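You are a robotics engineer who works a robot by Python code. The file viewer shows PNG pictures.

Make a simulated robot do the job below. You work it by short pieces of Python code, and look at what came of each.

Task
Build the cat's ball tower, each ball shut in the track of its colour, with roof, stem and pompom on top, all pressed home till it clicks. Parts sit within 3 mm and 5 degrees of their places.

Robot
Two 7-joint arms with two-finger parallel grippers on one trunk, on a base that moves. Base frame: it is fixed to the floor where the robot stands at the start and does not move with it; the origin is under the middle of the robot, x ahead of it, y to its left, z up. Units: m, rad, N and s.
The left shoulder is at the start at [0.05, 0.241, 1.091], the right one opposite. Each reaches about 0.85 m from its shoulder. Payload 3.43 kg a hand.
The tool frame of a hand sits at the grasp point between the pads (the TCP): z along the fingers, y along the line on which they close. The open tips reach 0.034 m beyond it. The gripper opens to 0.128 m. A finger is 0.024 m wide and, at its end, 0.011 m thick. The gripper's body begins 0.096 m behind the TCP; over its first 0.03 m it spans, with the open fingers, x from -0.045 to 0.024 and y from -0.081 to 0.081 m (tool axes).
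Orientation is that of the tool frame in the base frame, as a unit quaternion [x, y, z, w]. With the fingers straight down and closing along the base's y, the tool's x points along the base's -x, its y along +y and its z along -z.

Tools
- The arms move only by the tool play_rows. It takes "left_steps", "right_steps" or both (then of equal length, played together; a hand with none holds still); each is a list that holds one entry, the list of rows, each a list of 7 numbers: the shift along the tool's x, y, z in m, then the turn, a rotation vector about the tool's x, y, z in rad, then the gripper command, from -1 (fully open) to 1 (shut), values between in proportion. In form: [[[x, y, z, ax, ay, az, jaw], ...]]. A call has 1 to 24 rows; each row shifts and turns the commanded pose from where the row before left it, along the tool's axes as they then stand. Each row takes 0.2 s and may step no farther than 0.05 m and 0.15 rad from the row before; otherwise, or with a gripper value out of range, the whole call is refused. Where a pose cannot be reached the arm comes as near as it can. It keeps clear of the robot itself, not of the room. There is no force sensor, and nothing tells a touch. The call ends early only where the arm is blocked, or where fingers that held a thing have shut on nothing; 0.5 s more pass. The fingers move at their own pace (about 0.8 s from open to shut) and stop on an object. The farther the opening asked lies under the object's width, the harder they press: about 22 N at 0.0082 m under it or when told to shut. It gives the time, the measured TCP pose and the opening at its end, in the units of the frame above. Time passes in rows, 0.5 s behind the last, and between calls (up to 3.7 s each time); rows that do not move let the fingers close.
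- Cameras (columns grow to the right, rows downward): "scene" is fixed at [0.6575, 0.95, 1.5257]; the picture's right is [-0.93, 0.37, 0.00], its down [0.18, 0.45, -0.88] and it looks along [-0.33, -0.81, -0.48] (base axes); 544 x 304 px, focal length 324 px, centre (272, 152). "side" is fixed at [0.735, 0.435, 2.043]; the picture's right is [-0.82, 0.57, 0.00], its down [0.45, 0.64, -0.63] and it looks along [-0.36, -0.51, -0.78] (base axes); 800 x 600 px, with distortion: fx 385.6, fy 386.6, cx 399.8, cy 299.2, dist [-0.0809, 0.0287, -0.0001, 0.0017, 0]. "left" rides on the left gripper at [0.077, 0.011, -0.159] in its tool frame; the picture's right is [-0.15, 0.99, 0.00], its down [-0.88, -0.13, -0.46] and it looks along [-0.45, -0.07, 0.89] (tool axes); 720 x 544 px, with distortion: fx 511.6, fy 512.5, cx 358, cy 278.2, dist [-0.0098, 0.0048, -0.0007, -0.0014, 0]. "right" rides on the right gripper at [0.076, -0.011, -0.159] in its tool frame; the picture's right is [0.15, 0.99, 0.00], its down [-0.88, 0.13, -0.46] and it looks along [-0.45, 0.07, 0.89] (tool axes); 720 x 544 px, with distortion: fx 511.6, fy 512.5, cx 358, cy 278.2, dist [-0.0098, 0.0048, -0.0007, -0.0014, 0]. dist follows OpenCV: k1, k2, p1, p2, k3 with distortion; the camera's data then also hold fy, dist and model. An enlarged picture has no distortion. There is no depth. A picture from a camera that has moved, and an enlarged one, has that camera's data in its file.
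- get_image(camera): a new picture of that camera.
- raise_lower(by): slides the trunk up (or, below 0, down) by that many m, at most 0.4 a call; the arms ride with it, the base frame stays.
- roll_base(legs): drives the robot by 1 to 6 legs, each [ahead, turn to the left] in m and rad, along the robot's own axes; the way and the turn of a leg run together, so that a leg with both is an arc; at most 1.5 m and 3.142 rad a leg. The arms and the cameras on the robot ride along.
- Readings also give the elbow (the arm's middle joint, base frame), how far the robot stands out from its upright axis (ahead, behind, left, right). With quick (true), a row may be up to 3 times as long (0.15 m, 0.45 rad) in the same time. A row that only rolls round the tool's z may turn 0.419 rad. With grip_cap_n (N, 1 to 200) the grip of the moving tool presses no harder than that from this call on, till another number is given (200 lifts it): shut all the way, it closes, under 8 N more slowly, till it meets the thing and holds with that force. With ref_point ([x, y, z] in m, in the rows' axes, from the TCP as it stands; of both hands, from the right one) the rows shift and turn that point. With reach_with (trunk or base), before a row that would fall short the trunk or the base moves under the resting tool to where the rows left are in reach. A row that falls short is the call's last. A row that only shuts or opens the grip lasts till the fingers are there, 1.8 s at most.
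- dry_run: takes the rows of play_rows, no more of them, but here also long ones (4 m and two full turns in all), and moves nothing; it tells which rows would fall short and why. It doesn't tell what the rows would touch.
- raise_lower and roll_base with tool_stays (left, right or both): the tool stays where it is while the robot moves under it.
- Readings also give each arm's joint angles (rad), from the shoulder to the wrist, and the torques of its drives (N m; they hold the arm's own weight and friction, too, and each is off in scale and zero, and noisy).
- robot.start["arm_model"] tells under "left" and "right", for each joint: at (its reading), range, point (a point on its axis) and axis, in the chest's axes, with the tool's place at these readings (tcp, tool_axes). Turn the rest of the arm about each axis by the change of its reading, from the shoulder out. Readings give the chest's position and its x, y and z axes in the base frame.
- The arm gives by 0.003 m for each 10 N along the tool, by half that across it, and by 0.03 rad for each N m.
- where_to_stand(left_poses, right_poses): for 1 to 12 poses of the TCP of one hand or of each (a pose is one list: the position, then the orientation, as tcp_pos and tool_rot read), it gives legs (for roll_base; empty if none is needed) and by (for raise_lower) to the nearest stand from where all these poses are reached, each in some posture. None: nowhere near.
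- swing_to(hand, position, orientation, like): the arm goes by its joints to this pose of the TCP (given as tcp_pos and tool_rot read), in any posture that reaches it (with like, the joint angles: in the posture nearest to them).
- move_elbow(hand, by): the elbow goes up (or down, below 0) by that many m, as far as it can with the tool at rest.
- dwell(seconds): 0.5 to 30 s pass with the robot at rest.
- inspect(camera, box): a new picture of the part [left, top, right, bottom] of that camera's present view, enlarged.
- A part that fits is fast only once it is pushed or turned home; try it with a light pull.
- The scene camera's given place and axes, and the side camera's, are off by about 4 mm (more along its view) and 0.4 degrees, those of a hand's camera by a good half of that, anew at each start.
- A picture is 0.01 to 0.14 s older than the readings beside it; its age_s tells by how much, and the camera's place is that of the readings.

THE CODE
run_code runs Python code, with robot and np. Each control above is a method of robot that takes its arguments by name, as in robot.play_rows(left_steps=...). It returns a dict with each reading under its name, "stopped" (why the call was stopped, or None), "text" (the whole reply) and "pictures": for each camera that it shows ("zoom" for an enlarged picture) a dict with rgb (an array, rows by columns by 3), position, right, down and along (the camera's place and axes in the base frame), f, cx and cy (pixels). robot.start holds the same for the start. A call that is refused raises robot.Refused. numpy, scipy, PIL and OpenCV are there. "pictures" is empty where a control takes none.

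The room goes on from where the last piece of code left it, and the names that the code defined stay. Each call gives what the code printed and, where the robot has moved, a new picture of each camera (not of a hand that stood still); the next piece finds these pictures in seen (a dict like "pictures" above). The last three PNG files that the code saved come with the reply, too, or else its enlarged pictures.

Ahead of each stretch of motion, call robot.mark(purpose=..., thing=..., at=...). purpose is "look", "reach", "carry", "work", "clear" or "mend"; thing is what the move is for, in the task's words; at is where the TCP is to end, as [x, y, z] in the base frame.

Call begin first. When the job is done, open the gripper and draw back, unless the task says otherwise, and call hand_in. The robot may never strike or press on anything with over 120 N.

Request:
begin()

```text
The code runs in /workdir/runs/start0.
t: 0.0
left_tcp_pos: [0.4886, 0.0631, 1.0904]
left_tool_rot: [-0.001, 1.0, 0.0, 0.001]
left_grip_width: 0.128
left_joint angles: [1.943, 0.229, -1.363, 1.185, -1.323, 1.967, -2.093]
left_joint torques: [15.5, 0.61, 4.87, -1.67, 0.0, 0.09, 0.01]
left_elbow: [0.3343, 0.2937, 1.205]
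right_tcp_pos: [0.3756, -0.3428, 1.0238]
right_tool_rot: [0.001, 1.0, 0.0, 0.0]
right_grip_width: 0.128
right_joint angles: [-0.241, 2.197, 0.461, 1.93, -0.949, 1.497, -2.583]
right_joint torques: [6.2, 7.33, 2.82, -5.09, -0.03, -0.06, -0.06]
right_elbow: [0.1134, -0.4866, 1.2717]
trunk travel left (down, up): [-0.263, 0.138]
robot x, y, heading: [-0.004, -0.0003, -0.001]
stands out: [0.535, 0.28, 0.361, 0.562]
chest position: [-0.0001, -0.0, 1.0914]
chest axes: [[1.0, 0.0, 0.0], [0.0, 1.0, 0.0], [0.0, 0.0, 1.0]]
at 0 s; pictures: scene, right, left, side
```

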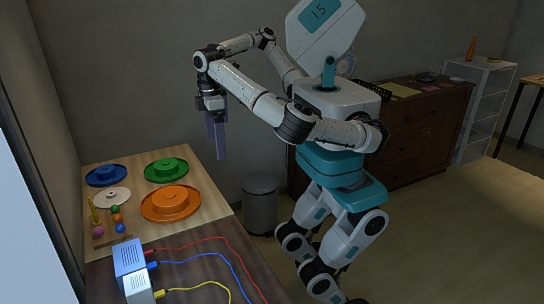

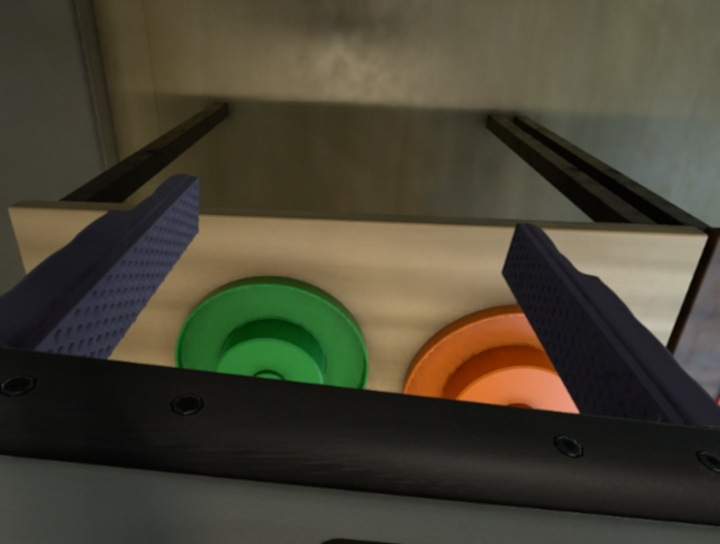

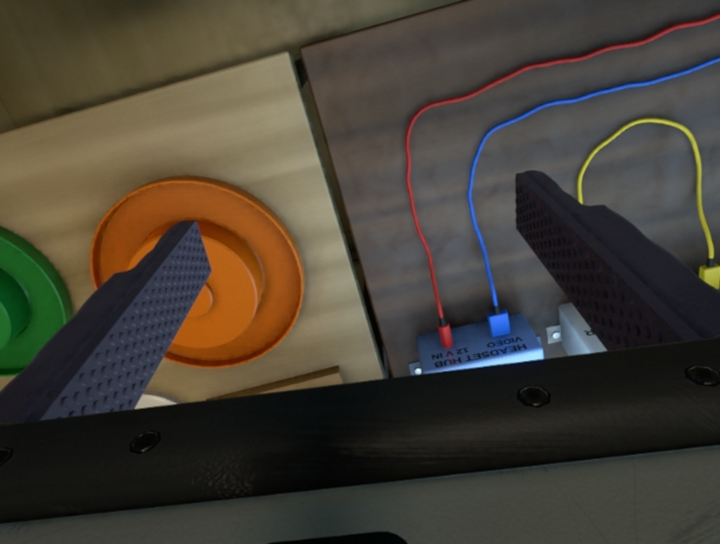

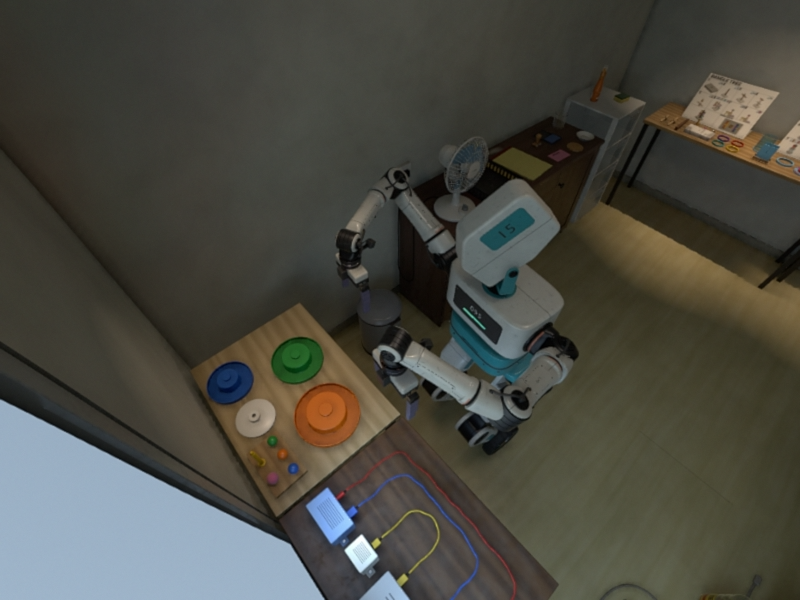

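```python
r=robot.inspect(camera="side", box=[180,300,420,520])
r2=robot.inspect(camera="scene", box=[70,140,240,260])
print(r['text']); print(r2['text'])
print(robot.start.keys())
print(robot.start['arm_model'])
for k,v in robot.start['pictures'].items():
    print(k,{a:b for a,b in v.items() if a!='rgb'})
print({a:b for a,b in r['pictures']['zoom'].items() if a!='rgb'}, r['pictures']['zoom']['rgb'].shape)
```

```text
2.62 times; it has an f, cx and cy of its own
2.53 times; it has an f, cx and cy of its own
dict_keys(['stopped', 'text', 't', 'left_tcp_pos', 'left_tool_rot', 'left_grip_width', 'left_joint angles', 'left_joint torques', 'left_elbow', 'right_tcp_pos', 'right_tool_rot', 'right_grip_width', 'right_joint angles', 'right_joint torques', 'right_elbow', 'trunk travel left (down, up)', 'robot x, y, heading', 'stands out', 'chest position', 'chest axes', 'pictures', 'arm_model'])
{'left': {'at': [1.94325, 0.22811, -1.3631, 1.18595, -1.32296, 1.96629, -2.09352], 'range': [[-1.15192, 2.96706], [-0.40143, 2.56563], [-2.56563, 2.56563], [0.03491, 2.51327], [-2.86234, 2.86234], [-2.00713, 2.00713], [-3.00197, 3.00197]], 'point': [[0.05, 0.1768, 0.0], [0.05, 0.2412, 0.0], [0.1344, 0.2622, 0.033], [0.3339, 0.2922, 0.1153], [0.3941, 0.2269, 0.1569], [0.4884, 0.064, 0.2356], [0.4884, 0.064, 0.1806]], 'axis': [[0.0, -1.0, 0.0], [-0.3639, 0.0, 0.9314], [-0.9073, -0.2261, -0.3545], [0.3995, -0.2009, -0.8945], [-0.4621, 0.7985, -0.3858], [0.8655, 0.5008, -0.0002], [-0.0001, 0.0005, 1.0]], 'slides': [False, False, False, False, False, False, False], 'tcp': [0.4884, 0.0639, -0.0004], 'tool_axes': [[-1.0, -0.0019, -0.0001], [-0.0019, 1.0, -0.0005], [0.0001, -0.0005, -1.0]]}, 'right': {'at': [-0.24033, 2.19754, 0.46007, 1.92964, -0.94894, 1.49802, -2.58326], 'range': [[-1.15192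, 2.96706], [-0.40143, 2.56563], [-2.56563, 2.56563], [0.03491, 2.51327], [-2.86234, 2.86234], [-2.00713, 2.00713], [-3.00197, 3.00197]], 'point': [[0.05, -0.1767, 0.0], [0.05, -0.2411, 0.0], [0.063, -0.3165, 0.053], [0.1124, -0.487, 0.1793], [0.2029, -0.4497, 0.1839], [0.3755, -0.3419, 0.1691], [0.3755, -0.3419, 0.1141]], 'axis': [[0.0, -1.0, 0.0], [-0.9712, 0.0, 0.2381], [0.1396, -0.81, 0.5696], [-0.2584, 0.5255, 0.8106], [0.846, 0.5282, -0.0727], [-0.5296, 0.8483, -0.0001], [0.0, -0.0002, -1.0]], 'slides': [False, False, False, False, False, False, False], 'tcp': [0.3755, -0.342, -0.0669], 'tool_axes': [[-1.0, 0.0002, 0.0], [0.0002, 1.0, -0.0002], [0.0, -0.0002, -1.0]]}}
scene {'position': array([0.6575, 0.95  , 1.5257]), 'right': array([-0.9279,  0.3729,  0.    ]), 'down': array([ 0.1793,  0.4463, -0.8767]), 'along': array([-0.3269, -0.8135, -0.481 ]), 'f': 323.8, 'cx': 272.0, 'cy': 152.0, 'age_s': 0.037}
right {'position': array([ 0.2989, -0.3539,  1.1834]), 'right': array([-0.1456,  0.9893, -0.0017]), 'down': array([0.8806, 0.1303, 0.4557]), 'along': array([ 0.4511,  0.0649, -0.8901]), 'f': 511.6, 'cx': 358.0, 'cy': 278.2, 'fy': 512.5, 'dist': array([-0.0098,  0.0048, -0.0007, -0.0014,  0.    ]), 'model': 'radial', 'age_s': 0.015}
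left {'position': array([0.4107, 0.0758, 1.2499]), 'right': array([ 1.454e-01,  9.894e-01, -1.000e-04]), 'down': array([ 0.8809, -0.1294,  0.4553]), 'along': array([ 0.4504, -0.0663, -0.8903]), 'f': 511.6, 'cx': 358.0, 'cy': 278.2, 'fy': 512.5, 'dist': array([-0.0098,  0.0048, -0.0007, -0.0014,  0.    ]), 'model': 'radial', 'age_s': 0.043}
side {'position': array([0.735, 0.435, 2.043]), 'right': array([-0.8198,  0.5727,  0.    ]), 'down': array([ 0.4469,  0.6397, -0.6253]), 'along': array([-0.3581, -0.5126, -0.7804]), 'f': 385.6, 'cx': 399.8, 'cy': 299.2, 'fy': 386.6, 'dist': array([-0.0809,  0.0287, -0.0001,  0.0017,  0.    ]), 'model': 'radial', 'age_s': 0.04}
{'position': array([0.735, 0.435, 2.043]), 'right': array([-0.8198,  0.5727,  0.    ]), 'down': array([ 0.4469,  0.6397, -0.6253]), 'along': array([-0.3581, -0.5126, -0.7804]), 'f': 1008.9, 'cx': 674.9, 'cy': -2.1, 'age_s': 0.04} (602, 800, 3)
at 0 s; pictures: 002_zoom.png, 003_zoom.png
```

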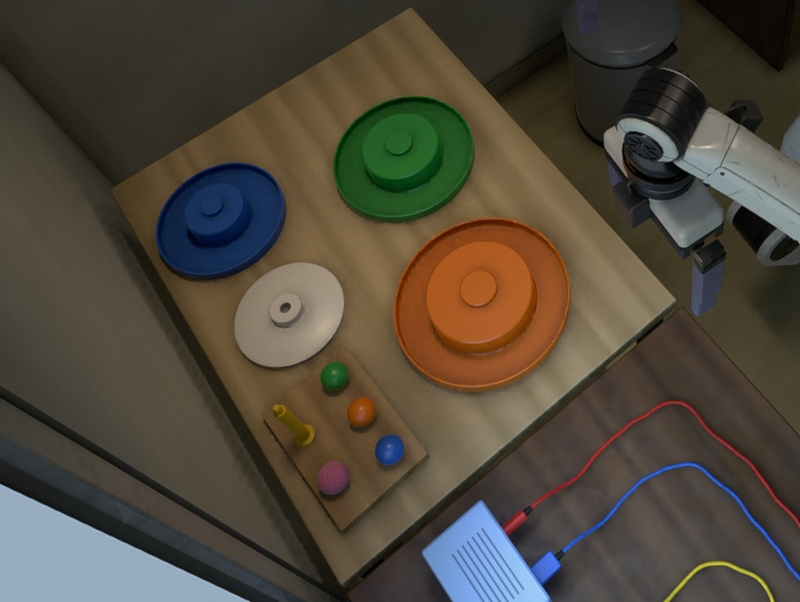

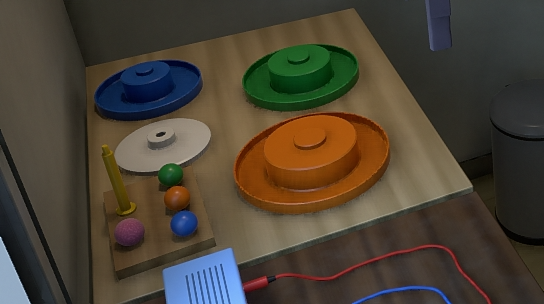

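```python
import cv2, os
from PIL import Image
Z={}
def zoom(cam,box,name=None):
    r=robot.inspect(camera=cam, box=list(box)); p=r['pictures']['zoom']
    if name: Z[name]=p
    return p
def save(p,name,s=1):
    im=p['rgb'] if isinstance(p,dict) else p
    if s!=1: im=cv2.resize(im,None,fx=s,fy=s,interpolation=cv2.INTER_CUBIC)
    Image.fromarray(im).save(name)
p=zoom('side',[225,390,335,500],'s_tray');save(p,'a.png',1.5)
p=zoom('scene',[75,183,165,245],'c_tray');save(p,'b.png',2)
p=zoom('scene',[75,155,165,215],'c_blue');save(p,'c.png',2)
for k,p in Z.items(): print(k,p['f'],p['cx'],p['cy'],p['rgb'].shape)
```

```text
s_tray 1991.8 1037.7 -471.3 (602, 800, 3)
c_tray 1587.5 1017.3 -152.0 (304, 544, 3)
c_blue 1640.4 1042.1 -15.2 (304, 544, 3)
at 0 s; pictures: a.png, b.png, c.png
```

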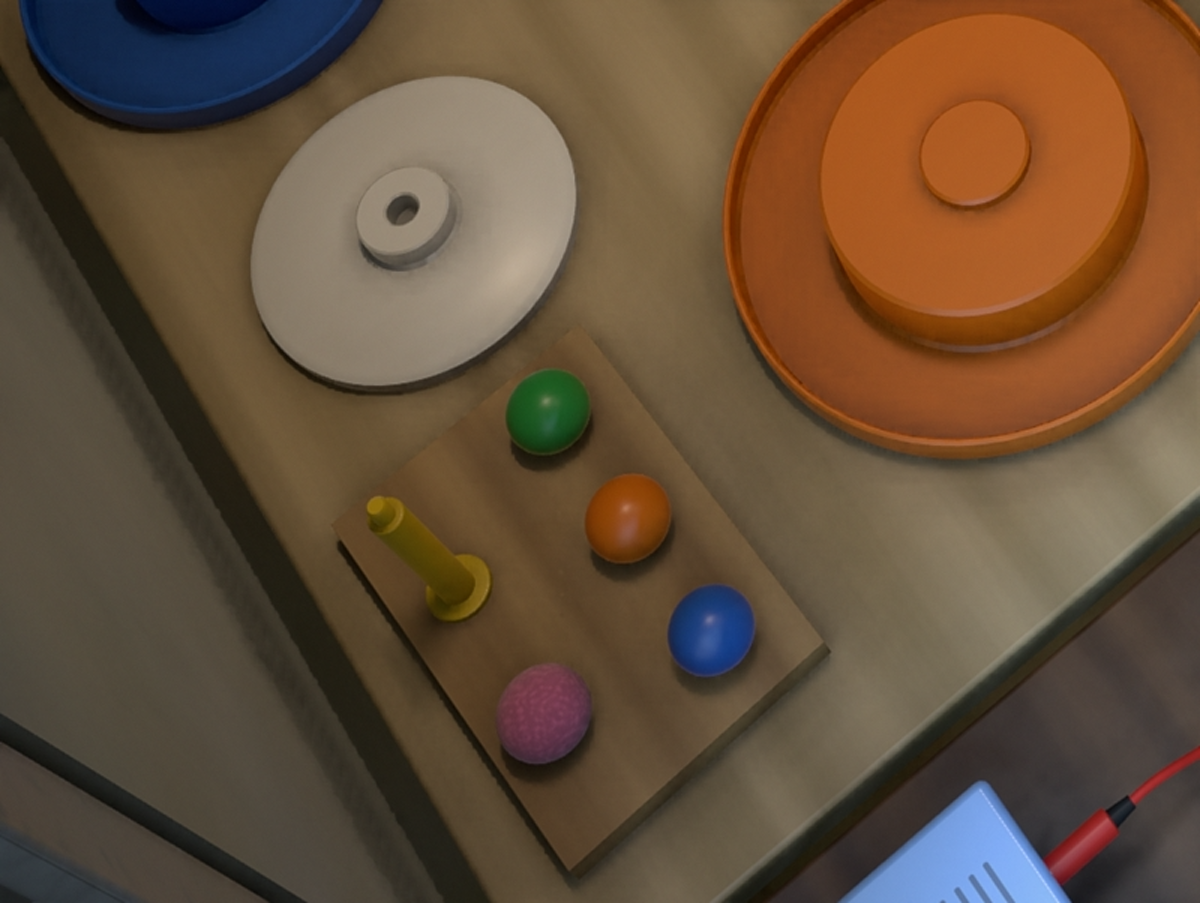

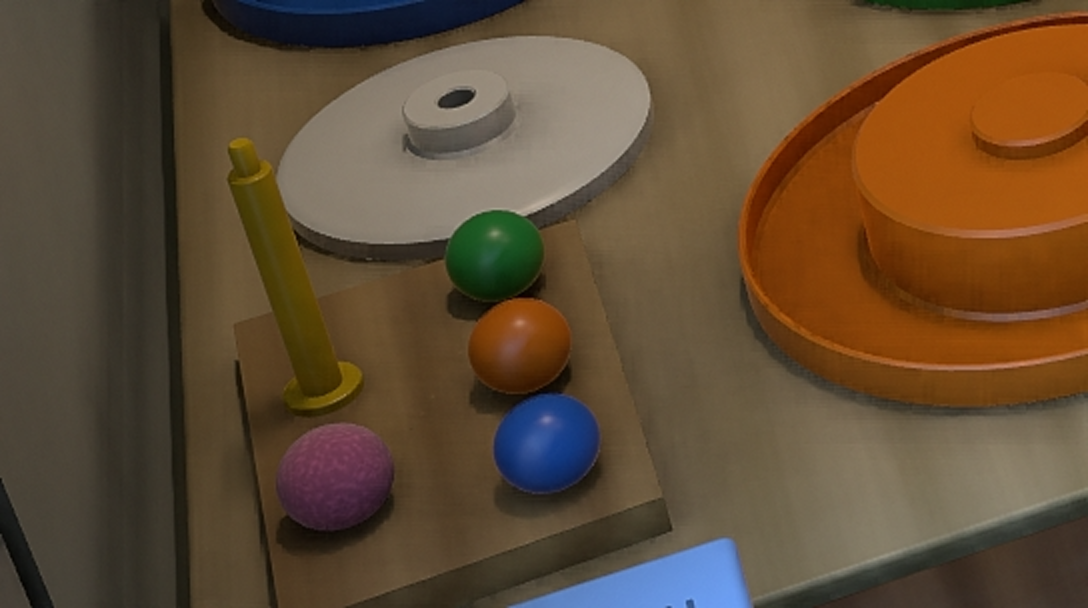

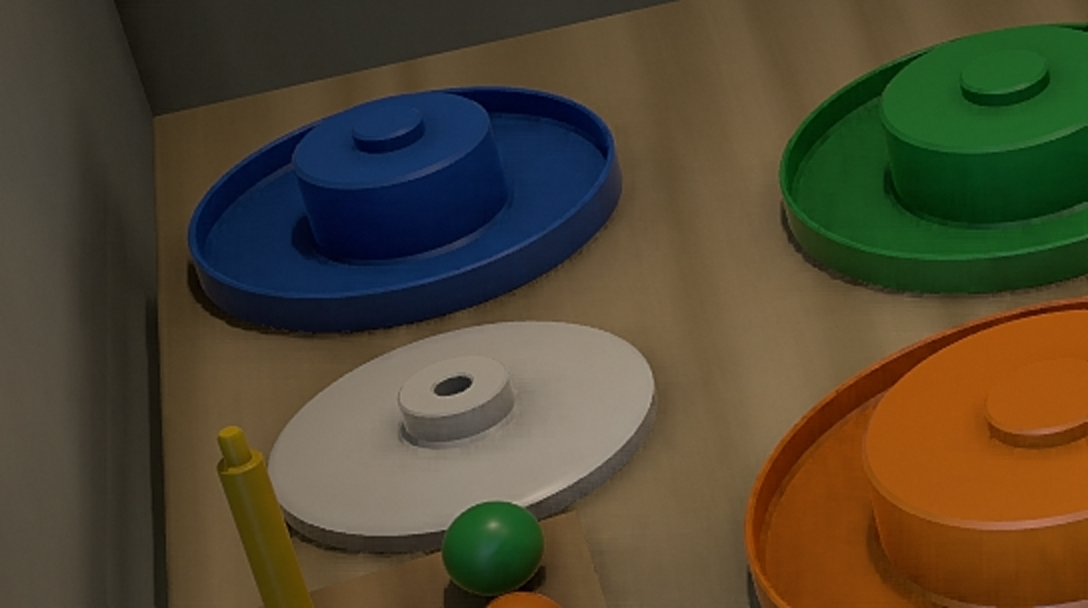

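```python
p=zoom('side',[200,328,333,428],'s_bg');save(p,'a.png',1.5)
p=zoom('side',[262,365,395,465],'s_or');save(p,'b.png',1.5)
p=zoom('scene',[125,153,220,227],'c_og');save(p,'c.png',2)
for k,p in Z.items(): print(k,p['f'],p['cx'],p['cy'],p['rgb'].shape)
```

```text
s_tray 1991.8 1037.7 -471.3 (602, 800, 3)
c_tray 1587.5 1017.3 -152.0 (304, 544, 3)
c_blue 1640.4 1042.1 -15.2 (304, 544, 3)
s_bg 2217.0 1185.6 -163.0 (602, 800, 3)
s_or 2235.8 824.2 -381.5 (602, 800, 3)
c_og 1330.0 680.8 -4.1 (304, 544, 3)
at 0 s; pictures: a.png, b.png, c.png
```

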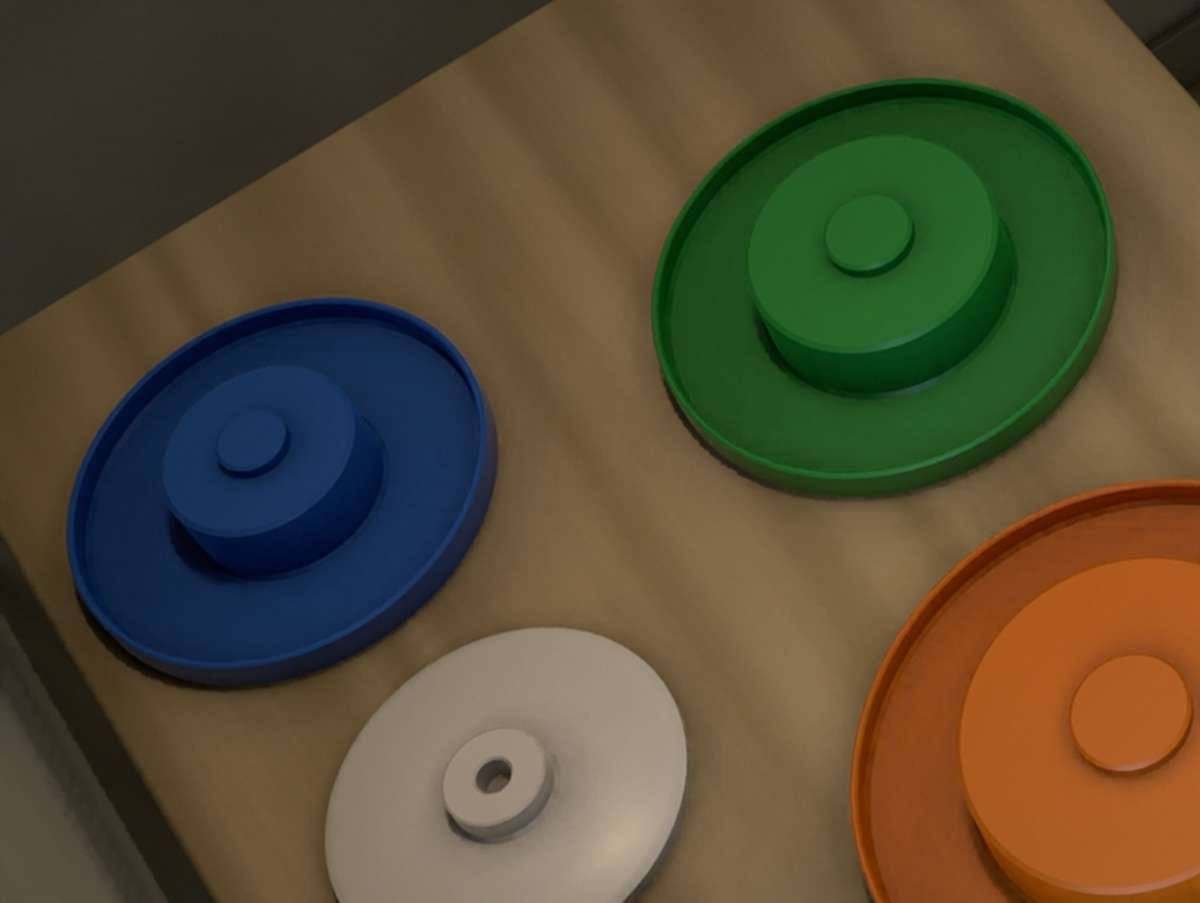

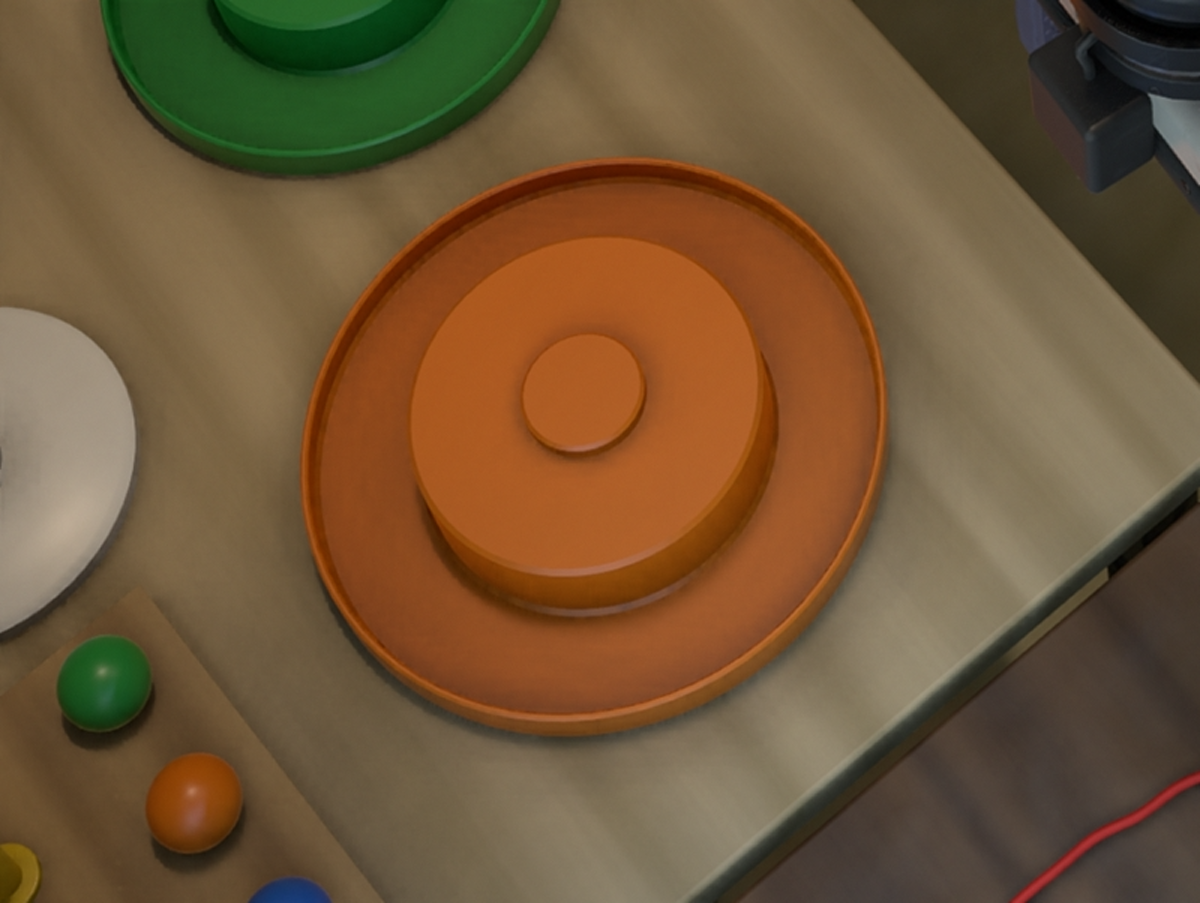

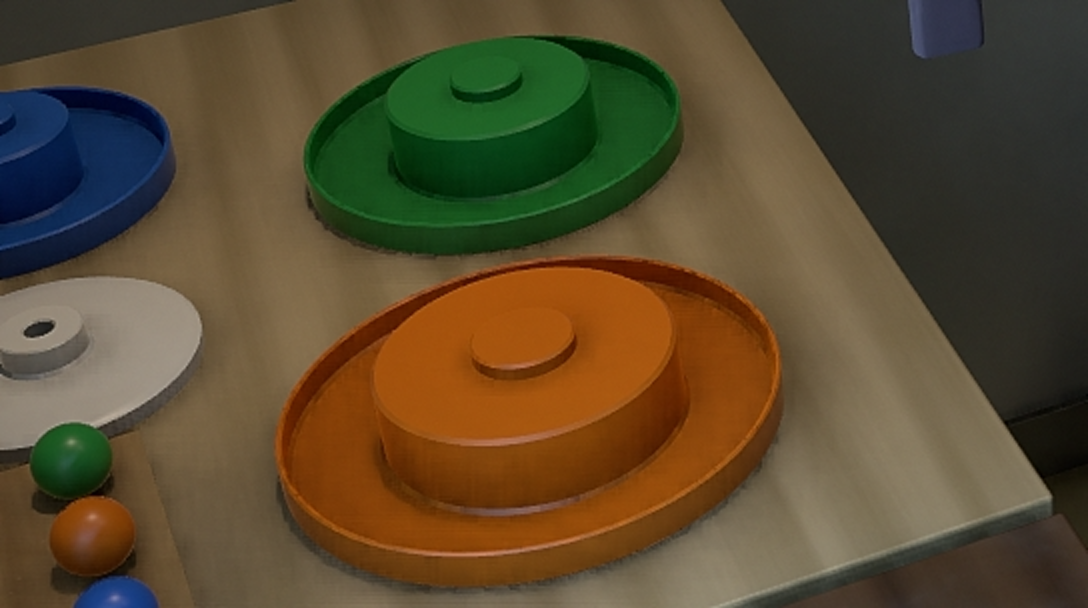

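```python
from scipy.spatial.transform import Rotation as Rot
from scipy.optimize import least_squares
def Kd(p):
    K=np.array([[p['f'],0,p['cx']],[0,p.get('fy',p['f']),p['cy']],[0,0,1.]]); d=np.array(p.get('dist',np.zeros(5)),float); return K,d
def Rc(p):
    M=np.array([p['right'],p['down'],p['along']],float); u,_,vt=np.linalg.svd(M); return u@vt
def ray(p,uv,s=1):
    uv=(np.array(uv,float)+0.5)/s-0.5
    K,d=Kd(p); n=cv2.undistortPoints(uv.reshape(-1,1,2),K,d).reshape(-1,2)
    v=np.c_[n,np.ones(len(n))]@Rc(p); v/=np.linalg.norm(v,axis=1)[:,None]
    return np.array(p['position'],float), (v[0] if uv.ndim==1 else v)
def proj(p,X):
    X=np.atleast_2d(np.array(X,float)); K,d=Kd(p)
    c=(X-p['position'])@Rc(p).T
    return cv2.projectPoints(c.reshape(-1,1,3),np.zeros(3),np.zeros(3),K,d)[0].reshape(-1,2)
def tri(*rays):
    A=np.zeros((3,3));b=np.zeros(3)
    for o,v in rays:
        M=np.eye(3)-np.outer(v,v);A+=M;b+=M@o
    X=np.linalg.solve(A,b)
    return X,[round(float(np.linalg.norm(np.cross(X-o,v))),4) for o,v in rays]
def onz(r,z):
    o,v=r; t=(z-o[2])/v[...,2]; return o+v*(t[...,None] if np.ndim(t) else t)
np.set_printoptions(precision=4,suppress=True,linewidth=150)
S=lambda n,uv: ray(Z[n],uv,1.5); C=lambda n,uv: ray(Z[n],uv,2)
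P={}
for n,a,b in [('opeg',S('s_or',(583,392)),C('c_og',(522,337))),('gpeg',S('s_bg',(868,233)),C('c_og',(486,74))),('bpeg',S('s_bg',(251,441)),C('c_blue',(387,123))),
 ('roofhole',S('s_tray',(402,209)),C('c_tray',(456,97))),('gball',S('s_tray',(548,411)),C('c_tray',(495,256))),('oball',S('s_tray',(628,518)),C('c_tray',(520,345))),('bball',S('s_tray',(711,630)),C('c_tray',(547,443))),
 ('pom',S('s_tray',(544,713)),C('c_tray',(336,476))),('stemtop',S('s_tray',(378,507)),C('c_tray',(240,145))),('flange',S('s_tray',(458,586)),C('c_tray',(324,385))),
 ('traycorner',S('s_tray',(825,644)),C('c_tray',(663,497))),('traycorner2',S('s_tray',(577,325)),C('c_tray',(575,221))),('traycorner3',S('s_tray',(332,524)),C('c_tray',(234,325))),('traycornerbot',S('s_tray',(830,653)),C('c_tray',(671,529)))]:
    P[n],e=tri(a,b); print(n,P[n],e)
```

```text
opeg [ 0.6437 -0.1436  0.7813] [0.0005, 0.0005]
gpeg [ 0.6343 -0.4028  0.7809] [0.0001, 0.0001]
bpeg [ 0.8887 -0.46    0.7792] [0.0, 0.0]
roofhole [ 0.862  -0.2775  0.7553] [0.0002, 0.0002]
gball [ 0.8441 -0.1561  0.7581] [0.0003, 0.0003]
oball [ 0.8343 -0.0955  0.7592] [0.0003, 0.0003]
bball [ 0.8248 -0.0355  0.7591] [0.0002, 0.0002]
pom [ 0.8926 -0.0449  0.759 ] [0.0002, 0.0002]
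stemtop [ 0.904  -0.1142  0.8561] [0.0004, 0.0004]
flange [ 0.9038 -0.1159  0.7462] [0.0, 0.0]
traycorner [ 0.7899 -0.0091  0.7447] [0.0003, 0.0003]
traycorner2 [ 0.8198 -0.1912  0.7419] [0.0002, 0.0002]
traycorner3 [ 0.9384 -0.1714  0.7421] [0.0003, 0.0003]
traycornerbot [ 0.7904 -0.0101  0.729 ] [0.0002, 0.0002]
at 0 s; pictures: none, as the robot has not moved
```

```python
def fitcirc(obs,z0,fixz=False,fixc=None):
    # obs: list of (pic, pts, scale)
    def res(q):
        out=[]
        for p,pts,s in obs:
            X=onz(ray(p,np.array(pts,float),s),z0 if fixz else q[2])
            c=q[:2] if fixc is None else fixc
            out+=list(np.linalg.norm(X[:,:2]-c,axis=1)-q[3])
        return np.array(out)
    X=onz(ray(obs[0][0],np.array(obs[0][1],float),obs[0][2]),z0); c=X.mean(0)
    s=least_squares(res,[c[0],c[1],z0,np.linalg.norm(X-c,axis=1).mean()],x_scale=0.01)
    return s.x, float(np.sqrt(np.mean(s.fun**2)))
print('o hub',fitcirc([(Z['s_or'],[(411,425),(600,237),(759,365),(560,571),(470,290),(700,262),(700,512),(445,525)],1.5),(Z['c_og'],[(374,385),(560,266),(677,330),(500,443),(420,305),(620,410)],2)],.775))
print('o peg',fitcirc([(Z['s_or'],[(522,395),(644,385),(585,334),(578,451)],1.5),(Z['c_og'],[(471,345),(573,328),(530,306),(512,369)],2)],.78))
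print('o rim',fitcirc([(Z['s_or'],[(302,470),(630,158),(885,400),(560,722),(380,272),(800,215),(790,621),(370,650)],1.5),(Z['c_og'],[(276,450),(600,256),(782,360),(470,556),(340,340),(700,485)],2)],.745))
print('g hub',fitcirc([(Z['s_bg'],[(749,265),(890,136),(997,220),(860,349),(795,170),(960,305)],1.5),(Z['c_og'],[(385,104),(589,70),(505,37),(465,139)],2)],.775))
print('g peg',fitcirc([(Z['s_bg'],[(825,240),(911,226),(875,195),(862,271)],1.5),(Z['c_og'],[(451,80),(521,69),(492,56),(480,93)],2)],.78))
print('g rim',fitcirc([(Z['s_bg'],[(652,310),(920,78),(1112,235),(840,478),(735,155),(1030,405)],1.5),(Z['c_og'],[(304,160),(560,35),(681,100),(440,227),(360,82),(620,182)],2)],.745))
print('b hub',fitcirc([(Z['s_bg'],[(164,475),(285,365),(356,425),(235,534),(205,395),(325,495)],1.5),(Z['c_blue'],[(293,160),(490,115),(425,91),(355,188)],2)],.775))
print('b peg',fitcirc([(Z['s_bg'],[(216,449),(286,433),(258,410),(244,472)],1.5),(Z['c_blue'],[(352,130),(422,116),(395,105),(378,141)],2)],.78))
print('b rim',fitcirc([(Z['s_bg'],[(67,540),(330,297),(488,420),(220,668),(150,367),(410,592)],1.5),(Z['c_blue'],[(188,240),(490,86),(616,150),(310,299),(260,148),(520,249)],2)],.745))
print('roof',fitcirc([(Z['s_tray'],[(251,265),(455,76),(577,195),(380,387),(315,132),(520,322)],1.5),(Z['c_blue'],[(269,475),(530,321),(655,385),(390,536),(350,372),(580,479)],2)],.74))
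print('boss',fitcirc([(Z['s_tray'],[(357,218),(410,167),(449,201),(395,252)],1.5),(Z['c_blue'],[(398,396),(510,376),(468,355),(438,418)],2)],.755))
print('hole',fitcirc([(Z['s_tray'],[(386,211),(404,194),(418,207),(400,225)],1.5),(Z['c_blue'],[(434,389),(473,382),(457,375),(449,396)],2)],.755))
print('flange',fitcirc([(Z['s_tray'],[(426,594),(489,578),(452,617),(468,555)],1.5),(Z['c_tray'],[(284,397),(362,375),(312,408),(345,362)],2)],.747))
for n,px in [('gball',85),('oball',86),('bball',88),('pom',97)]:
    d=(P[n]-Z['s_tray']['position'])@Z['s_tray']['along']; print(n,px/1.5/Z['s_tray']['f']*d)
```

```text
o hub (array([ 0.643 , -0.1452,  0.7722,  0.0694]), 0.001220840711348942)
o peg (array([ 0.6436, -0.1438,  0.7811,  0.024 ]), 0.0007847604111672733)
o rim (array([ 0.6432, -0.1449,  0.7467,  0.1161]), 0.0005396693634314836)
g hub (array([ 0.6338, -0.4039,  0.7725,  0.0542]), 0.0007459602915509677)
g peg (array([ 0.6342, -0.4032,  0.7805,  0.0191]), 0.0007000785878172138)
g rim (array([ 0.634 , -0.403 ,  0.7479,  0.1009]), 0.0011237733841228956)
b hub (array([ 0.8878, -0.4601,  0.7712,  0.0394]), 0.0006130221550117533)
b peg (array([ 0.8886, -0.46  ,  0.7793,  0.0144]), 0.0005699818512001872)
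b rim (array([ 0.8884, -0.461 ,  0.7457,  0.0866]), 0.0005082079898289775)
roof (array([ 0.8619, -0.2772,  0.7363,  0.0711]), 0.000310213477579657)
boss (array([ 0.8618, -0.2779,  0.7541,  0.0203]), 0.0007481569123697587)
hole (array([ 0.8621, -0.2779,  0.7544,  0.0071]), 0.00012172676659033993)
flange (array([ 0.904 , -0.1161,  0.7462,  0.0126]), 0.0002595203734437764)
gball 0.03603564900956353
oball 0.035642518899196174
bball 0.03566733259196279
pom 0.03868662975548022
at 0 s; pictures: none, as the robot has not moved
```

```python
p=zoom('scene',[190,100,420,304],'c_rob');save(p,'a.png',2)
p=zoom('side',[280,260,580,480],'s_rob');save(p,'b.png',1.5)
p=zoom('side',[180,295,420,525],'s_tab');
p=zoom('scene',[60,130,260,275],'c_tab');save(p,'c.png',2)
dn=[0,1,0,0]
poses=[[0.8343,-0.0955,0.785]+dn,[0.634,-0.403,0.78]+dn,[0.888,-0.46,0.78]+dn,[0.643,-0.145,0.82]+dn,[0.904,-0.115,0.85]+dn,[0.893,-0.045,0.785]+dn,[0.643,-0.145,1.06]+dn]
print(robot.where_to_stand(right_poses=poses))
print(robot.where_to_stand(left_poses=[poses[i] for i in (0,3,4,5,6)],right_poses=[poses[i] for i in (1,2,3)]))
```

```text
{'stopped': None, 'text': 'legs: [[0.0, -0.785], [0.2121, 0.0], [0.0, 1.833]]\nby: 0.0', 'legs': [[0.0, -0.785], [0.2121, 0.0], [0.0, 1.833]], 'by': 0.0, 'pictures': {}}
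{'stopped': None, 'text': 'legs: None\nby: None', 'legs': None, 'by': None, 'pictures': {}}
at 0 s; pictures: scene, side, a.png, b.png, c.png
```

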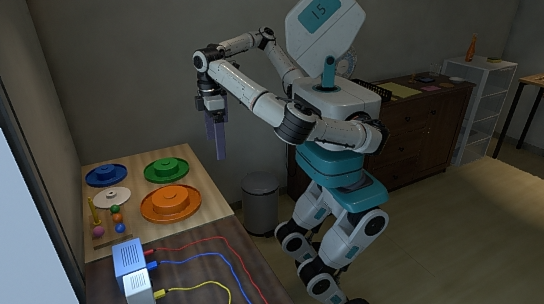

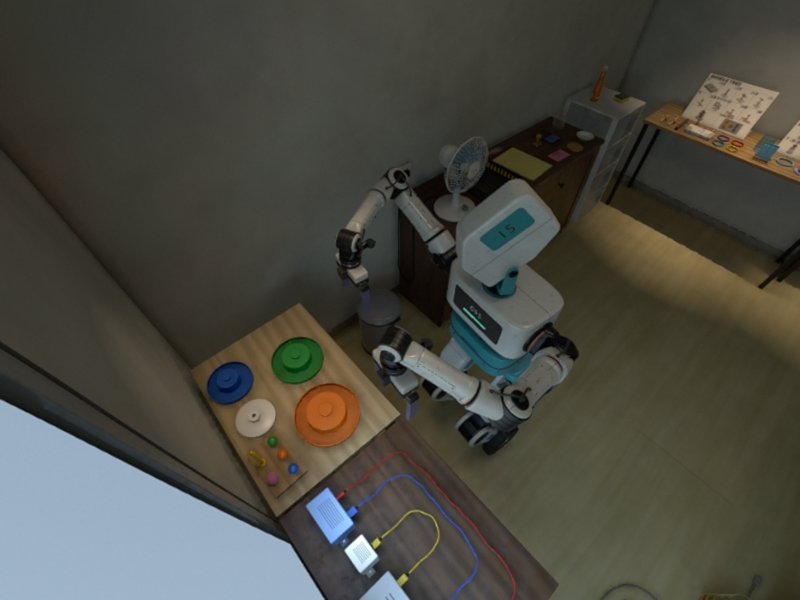

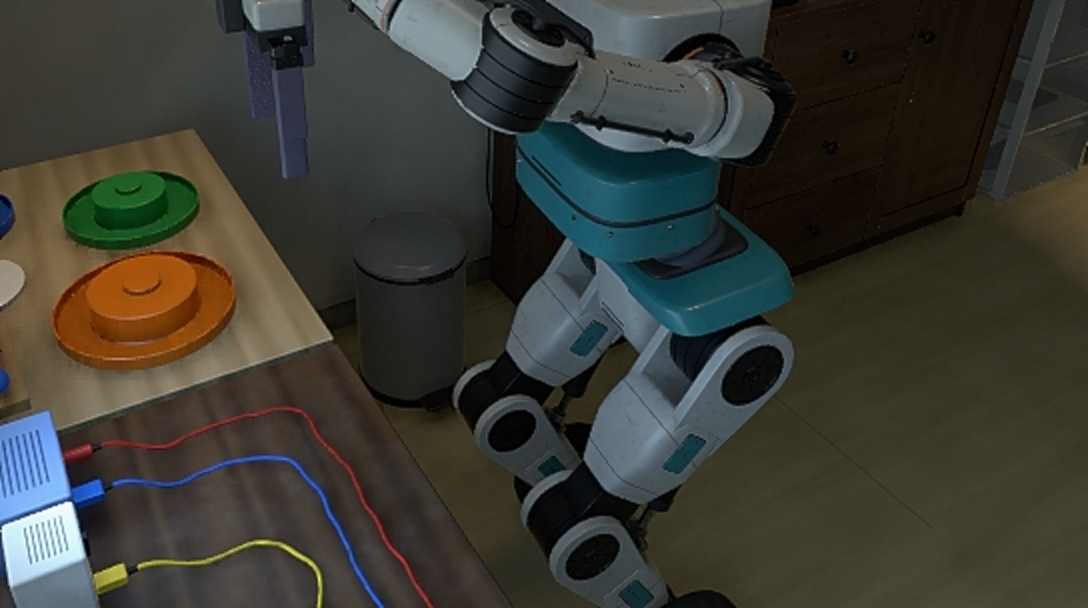

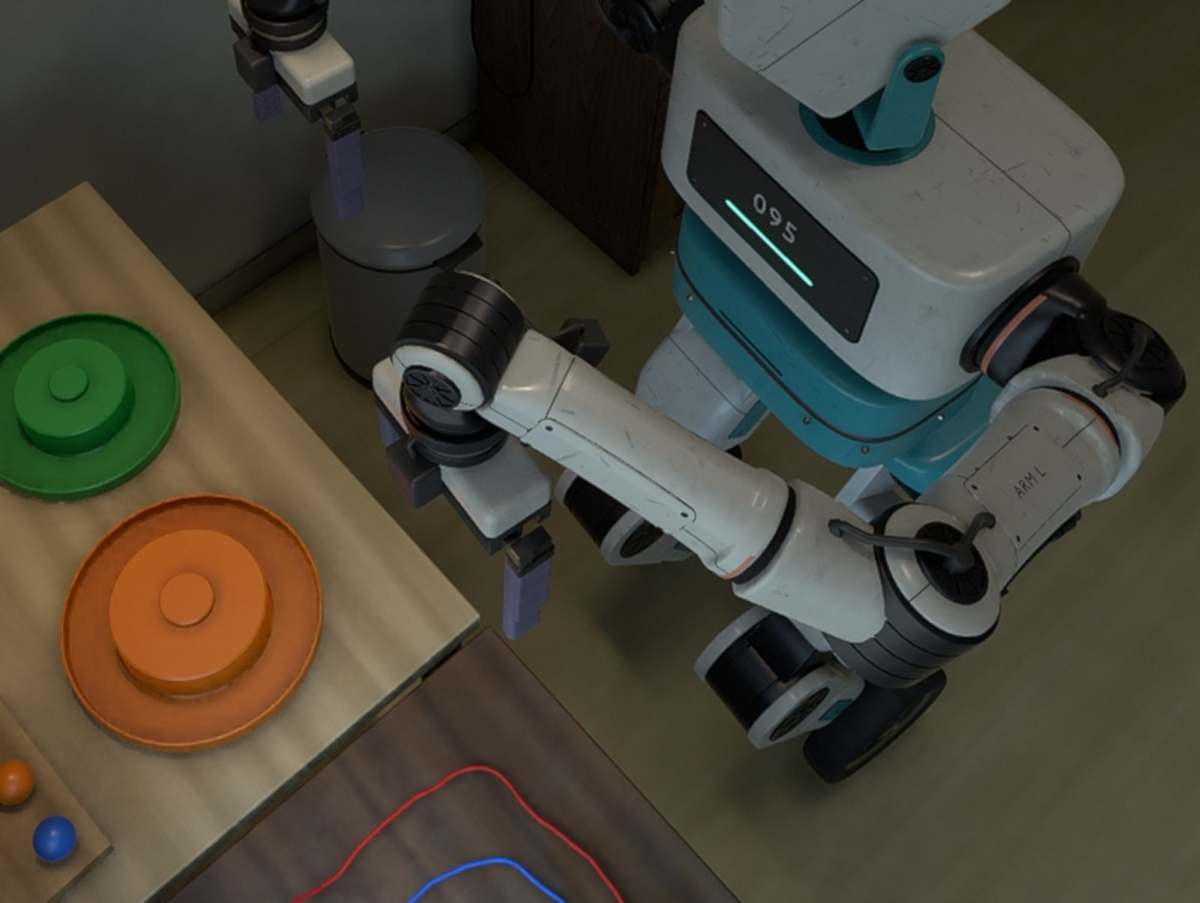

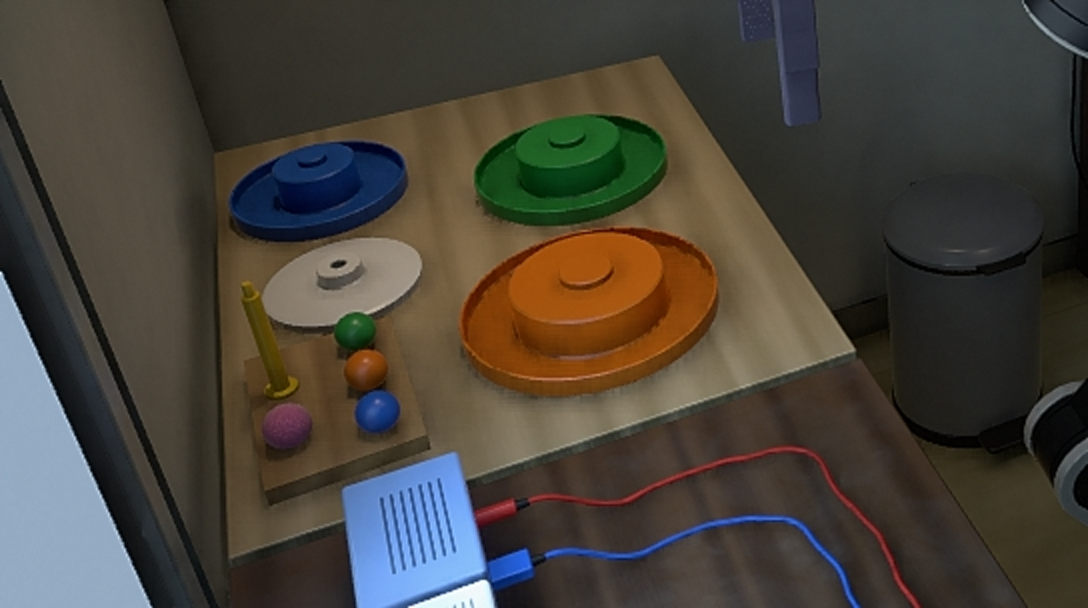

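```python
print('tab FL',tri(S('s_rob',(480,617)),C('c_tab',(856,350))))
print('tab FR',tri(S('s_rob',(86,181)),C('c_tab',(658,56))))
print('tab BR',onz(C('c_tab',(216,152)),.727),'BL',onz(C('c_tab',(229,558)),.727))
print('wall floor',onz(S('s_rob',(215,318)),0),onz(S('s_rob',(470,140)),0), onz(C('c_tab',(850,338)),0))
print('bin top',tri(S('s_rob',(398,190)),C('c_tab',(962,215))),'pedal',onz(C('c_tab',(990,450)),0.02))
print('cab',onz(S('s_rob',(635,275)),0))
print('knee R outer',tri(S('s_rob',(642,540)),C('c_rob',(511,428))),'knee L',tri(S('s_rob',(798,712)),C('c_rob',(591,555))))
print('screw',tri(S('s_rob',(865,450)),C('c_rob',(610,236))),tri(S('s_rob',(807,421)),C('c_rob',(574,222))))
pr=robot.start['pictures']['right']
print('legs',onz(ray(pr,(222,108)),0),onz(ray(pr,(495,120)),0),onz(ray(pr,(522,120)),0))
print('corner by right cam',onz(ray(pr,(8,207)),.727),onz(ray(pr,(708,235)),.727))
pl=robot.start['pictures']['left']
print('corner by left cam',onz(ray(pl,(289,52)),.727))
print('wall corner',[onz(C('c_tab',(150,0)),z) for z in (.8,.85,.9,.95,1.0)])
print('box',tri(S('s_tray',(983,783)),C('c_tray',(733,540))))
save(Z['s_tab'],'a.png',1.5)
```

```text
tab FL (array([0.4303, 0.0007, 0.7303]), [0.0, 0.0])
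tab FR (array([ 0.5023, -0.6648,  0.7261]), [0.0006, 0.0006])
tab BR [ 1.0057 -0.6083  0.727 ] BL [0.9346 0.0545 0.727 ]
wall floor [ 0.3257 -0.8948  0.    ] [-0.225  -0.9662  0.    ] [ 0.2224 -0.9062  0.    ]
bin top (array([ 0.0754, -0.713 ,  0.3435]), [0.0011, 0.0011]) pedal [ 0.1006 -0.5365  0.02  ]
cab [-0.2831 -0.5722  0.    ]
knee R outer (array([ 0.1376, -0.0773,  0.3952]), [0.0052, 0.0052]) knee L (array([0.1256, 0.1741, 0.3824]), [0.0008, 0.0008])
screw (array([0.1083, 0.1182, 0.8794]), [0.0013, 0.0013]) (array([0.1283, 0.0668, 0.8741]), [0.0022, 0.0022])
legs [ 0.5232 -0.6282  0.    ] [ 0.4593 -0.0209  0.    ] [0.4503 0.0392 0.    ]
corner by right cam [ 0.5043 -0.6561  0.727 ] [0.4346 0.0069 0.727 ]
corner by left cam [0.4307 0.0076 0.727 ]
wall corner [array([ 1.0908, -0.9133,  0.8   ]), array([ 1.0609, -0.7849,  0.85  ]), array([ 1.0311, -0.6565,  0.9   ]), array([ 1.0012, -0.5281,  0.95  ]), array([ 0.9714, -0.3998,  1.    ])]
box (array([0.7602, 0.0898, 0.8014]), [0.0, 0.0])
at 0 s; pictures: a.png
```

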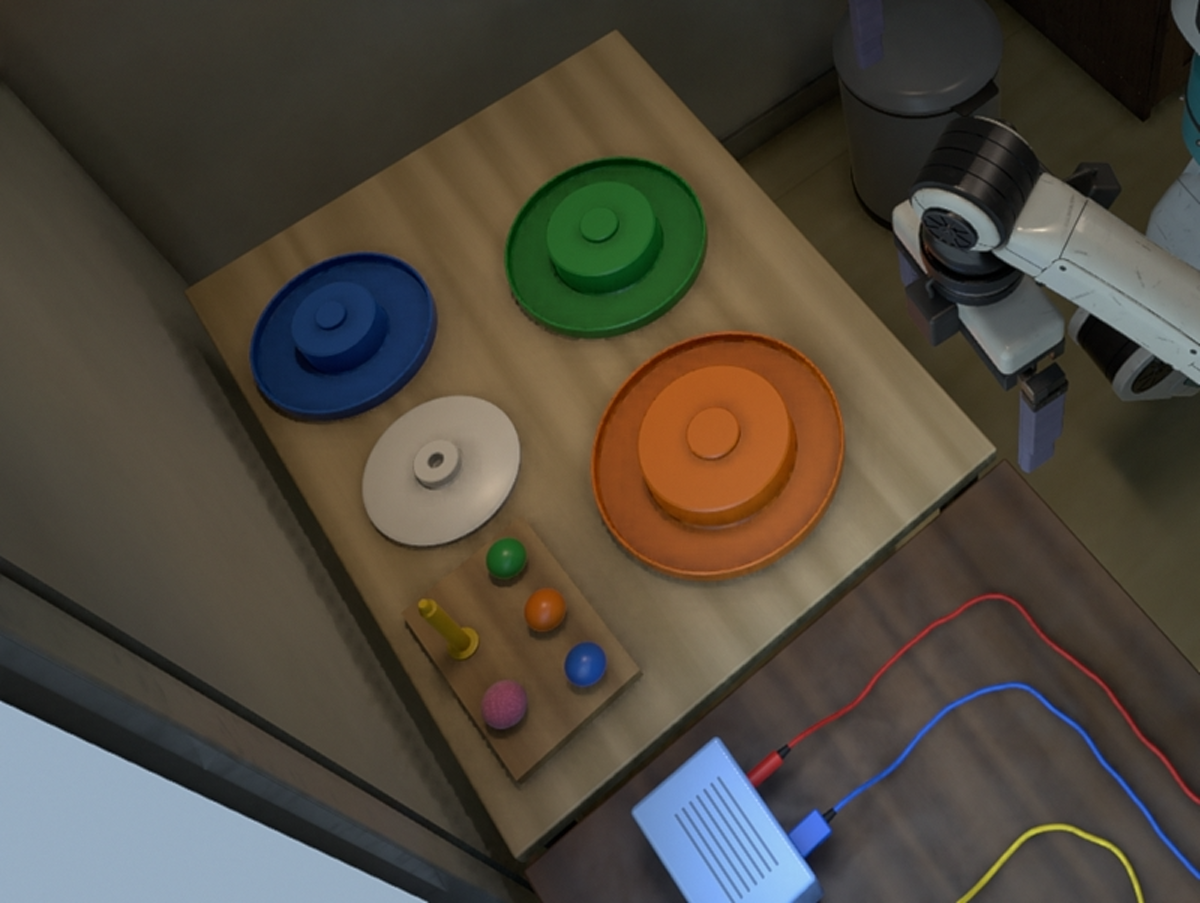

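```python
AM=robot.start['arm_model']
def fk(q,hand='right',pts=False):
    m=AM[hand]; R=np.eye(3); t=np.zeros(3); out=[]
    for i in range(7):
        a=np.array(m['axis'][i]);a=a/np.linalg.norm(a);p=np.array(m['point'][i])
        out.append(R@p+t)
        Ri=Rot.from_rotvec(a*(q[i]-m['at'][i])).as_matrix()
        t=t+R@(p-Ri@p); R=R@Ri
    X=R@np.array(m['tcp'])+t; A=R@np.array(m['tool_axes']).T
    return (X,A,out) if pts else (X,A)
q0=np.array(AM['right']['at']); lim=np.array(AM['right']['range'])
for j4 in (0.035,0.2,0.4,0.6,0.8,1.0,2.2,2.4,2.513):
    q=q0.copy();q[3]=j4;o=fk(q,pts=True)[2];print(j4,round(np.linalg.norm(o[5]-o[1]),4),end='; ')
def Rdown(yaw): return Rot.from_euler('z',yaw).as_matrix()@np.diag([-1.,1,-1])
def ik(X,A,base,qs,zc=1.0914):
    Rb=Rot.from_euler('z',base[2]).as_matrix(); Xc=Rb.T@(np.array(X)-[base[0],base[1],zc]); Ac=Rb.T@A
    def res(q):
        x,a=fk(q); return np.r_[(x-Xc)*100,Rot.from_matrix(a@Ac.T).as_rotvec()*30,(q-qs)*0.05]
    s=least_squares(res,np.clip(qs,lim[:,0]+.031,lim[:,1]-.031),bounds=(lim[:,0]+.03,lim[:,1]-.03))
    return s.x,np.linalg.norm(s.fun[:3])/100,np.linalg.norm(s.fun[3:6])/30
T={'oball':[0.8343,-0.0955,0.785],'green':[0.634,-0.403,0.77],'greenup':[0.634,-0.403,0.85],'tower':[0.643,-0.145,0.815],'blue':[0.888,-0.46,0.77],'roof':[.862,-.278,.775],'stem':[0.904,-0.115,0.782],'towerstem':[.643,-.145,.96],'pom':[0.893,-0.045,0.785],'top':[0.643,-0.145,1.07]}
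print()
for base in [(0.19,-0.10,0.62),(0.2,-0.11,0.6),(0.22,-0.11,0.5),(0.17,-0.11,0.8)]:
    Rb=Rot.from_euler('z',base[2]).as_matrix()[:2,:2]; sh=np.array(base[:2])+Rb@[0.05,-0.241]
    print(base,'sh',sh,'legs in robot frame',Rb.T@(np.array([0.459,-0.021])-base[:2]),Rb.T@(np.array([0.45,0.04])-base[:2]))
    print({k:round(float(np.linalg.norm(np.array(v)+[0,0,.236]-np.r_[sh,1.0914])),3) for k,v in T.items()})
base=(0.2,-0.11,0.6);q=q0
for k,v in T.items():
    q,e,ea=ik(v,Rdown(0.16),base,q);print(k,q.round(2),round(e,4),round(ea,3))
# robot outline
print('hip',tri(ray(Z['c_rob'],(753,373),2),ray(Z['s_rob'],(1050,530),1.5)))
print('wheel',onz(S('s_rob',(815,775)),.12),onz(S('s_rob',(945,680)),.12),onz(S('s_rob',(835,783)),.1))
print('knee front',onz(S('s_rob',(697,670)),.41),onz(S('s_rob',(755,747)),.39),onz(S('s_rob',(556,495)),.41),onz(S('s_rob',(605,560)),.39))
for uv in [(753,373),(685,335),(792,292),(640,380)]:
    o,v=C('c_rob',uv); print(uv,[ (o+v*(y-o[1])/v[1]).round(3) for y in (0.1,0.18,0.21)])
```

```text
0.035 0.6106; 0.2 0.6109; 0.4 0.6058; 0.6 0.5946; 0.8 0.5774; 1.0 0.5545; 2.2 0.3125; 2.4 0.2585; 2.513 0.2268; 
(0.19, -0.1, 0.62) sh [ 0.3707 -0.2671] legs in robot frame [ 0.2648 -0.092 ] [ 0.293  -0.0371]
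{'oball': 0.499, 'green': 0.308, 'greenup': 0.296, 'tower': 0.301, 'blue': 0.559, 'roof': 0.498, 'stem': 0.559, 'towerstem': 0.316, 'pom': 0.572, 'top': 0.368}
(0.2, -0.11, 0.6) sh [ 0.3773 -0.2807] legs in robot frame [ 0.264  -0.0728] [ 0.291  -0.0174]
{'oball': 0.498, 'green': 0.297, 'greenup': 0.284, 'tower': 0.301, 'blue': 0.548, 'roof': 0.491, 'stem': 0.557, 'towerstem': 0.316, 'pom': 0.571, 'top': 0.367}
(0.22, -0.11, 0.5) sh [ 0.3794 -0.2975] legs in robot frame [ 0.2524 -0.0365] [0.2738 0.0214]
{'oball': 0.503, 'green': 0.288, 'greenup': 0.276, 'tower': 0.307, 'blue': 0.541, 'roof': 0.49, 'stem': 0.56, 'towerstem': 0.322, 'pom': 0.577, 'top': 0.373}
(0.17, -0.11, 0.8) sh [ 0.3777 -0.242 ] legs in robot frame [ 0.2652 -0.1453] [ 0.3027 -0.0964]
{'oball': 0.485, 'green': 0.314, 'greenup': 0.303, 'tower': 0.285, 'blue': 0.561, 'roof': 0.492, 'stem': 0.546, 'towerstem': 0.301, 'pom': 0.556, 'top': 0.355}
oball [-1.12  2.53  0.5   1.37 -0.93  0.94 -2.37] 0.0 0.0
green [-1.12  0.9   1.02  2.26 -1.9   1.6  -2.62] 0.0 0.0
greenup [-1.08  0.93  1.29  2.31 -1.71  1.85 -2.58] 0.0 0.0
tower [-1.12  2.    0.91  2.24 -1.58  1.26 -1.66] 0.0 0.0
blue [-1.12  1.69  0.75  1.19 -1.42  1.23 -2.97] 0.0127 0.054
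roof [-1.12  1.98  0.66  1.41 -1.29  1.12 -2.6 ] 0.0 0.0
stem [-1.12  2.54  0.38  1.2  -0.75  0.92 -2.61] 0.0227 0.049
towerstem [-0.2   2.54  0.22  2.19 -0.76  1.02 -2.11] 0.0 0.0
pom [-1.12  2.54  0.53  1.28 -0.91  0.92 -2.41] 0.0451 0.097
top [-0.14  2.37  0.52  1.98 -0.74  1.49 -2.05] 0.0 0.0
hip (array([-0.0579,  0.2322,  0.7076]), [0.0115, 0.0115])
wheel [0.064  0.2027 0.12  ] [-0.1549  0.211   0.12  ] [0.0432 0.2217 0.1   ]
knee front [0.1948 0.0808 0.41  ] [0.1912 0.1766 0.39  ] [ 0.1962 -0.1762  0.41  ] [ 0.1923 -0.0846  0.39  ]
(753, 373) [array([-0.174,  0.1  ,  0.555]), array([-0.096,  0.18 ,  0.647]), array([-0.067,  0.21 ,  0.681])]
(685, 335) [array([-0.039,  0.1  ,  0.668]), array([0.026, 0.18 , 0.749]), array([0.051, 0.21 , 0.779])]
(792, 292) [array([-0.217,  0.1  ,  0.692]), array([-0.134,  0.18 ,  0.77 ]), array([-0.103,  0.21 ,  0.8  ])]
(640, 380) [array([0.026, 0.1  , 0.608]), array([0.085, 0.18 , 0.695]), array([0.108, 0.21 , 0.727])]
at 0 s; pictures: none, as the robot has not moved
```

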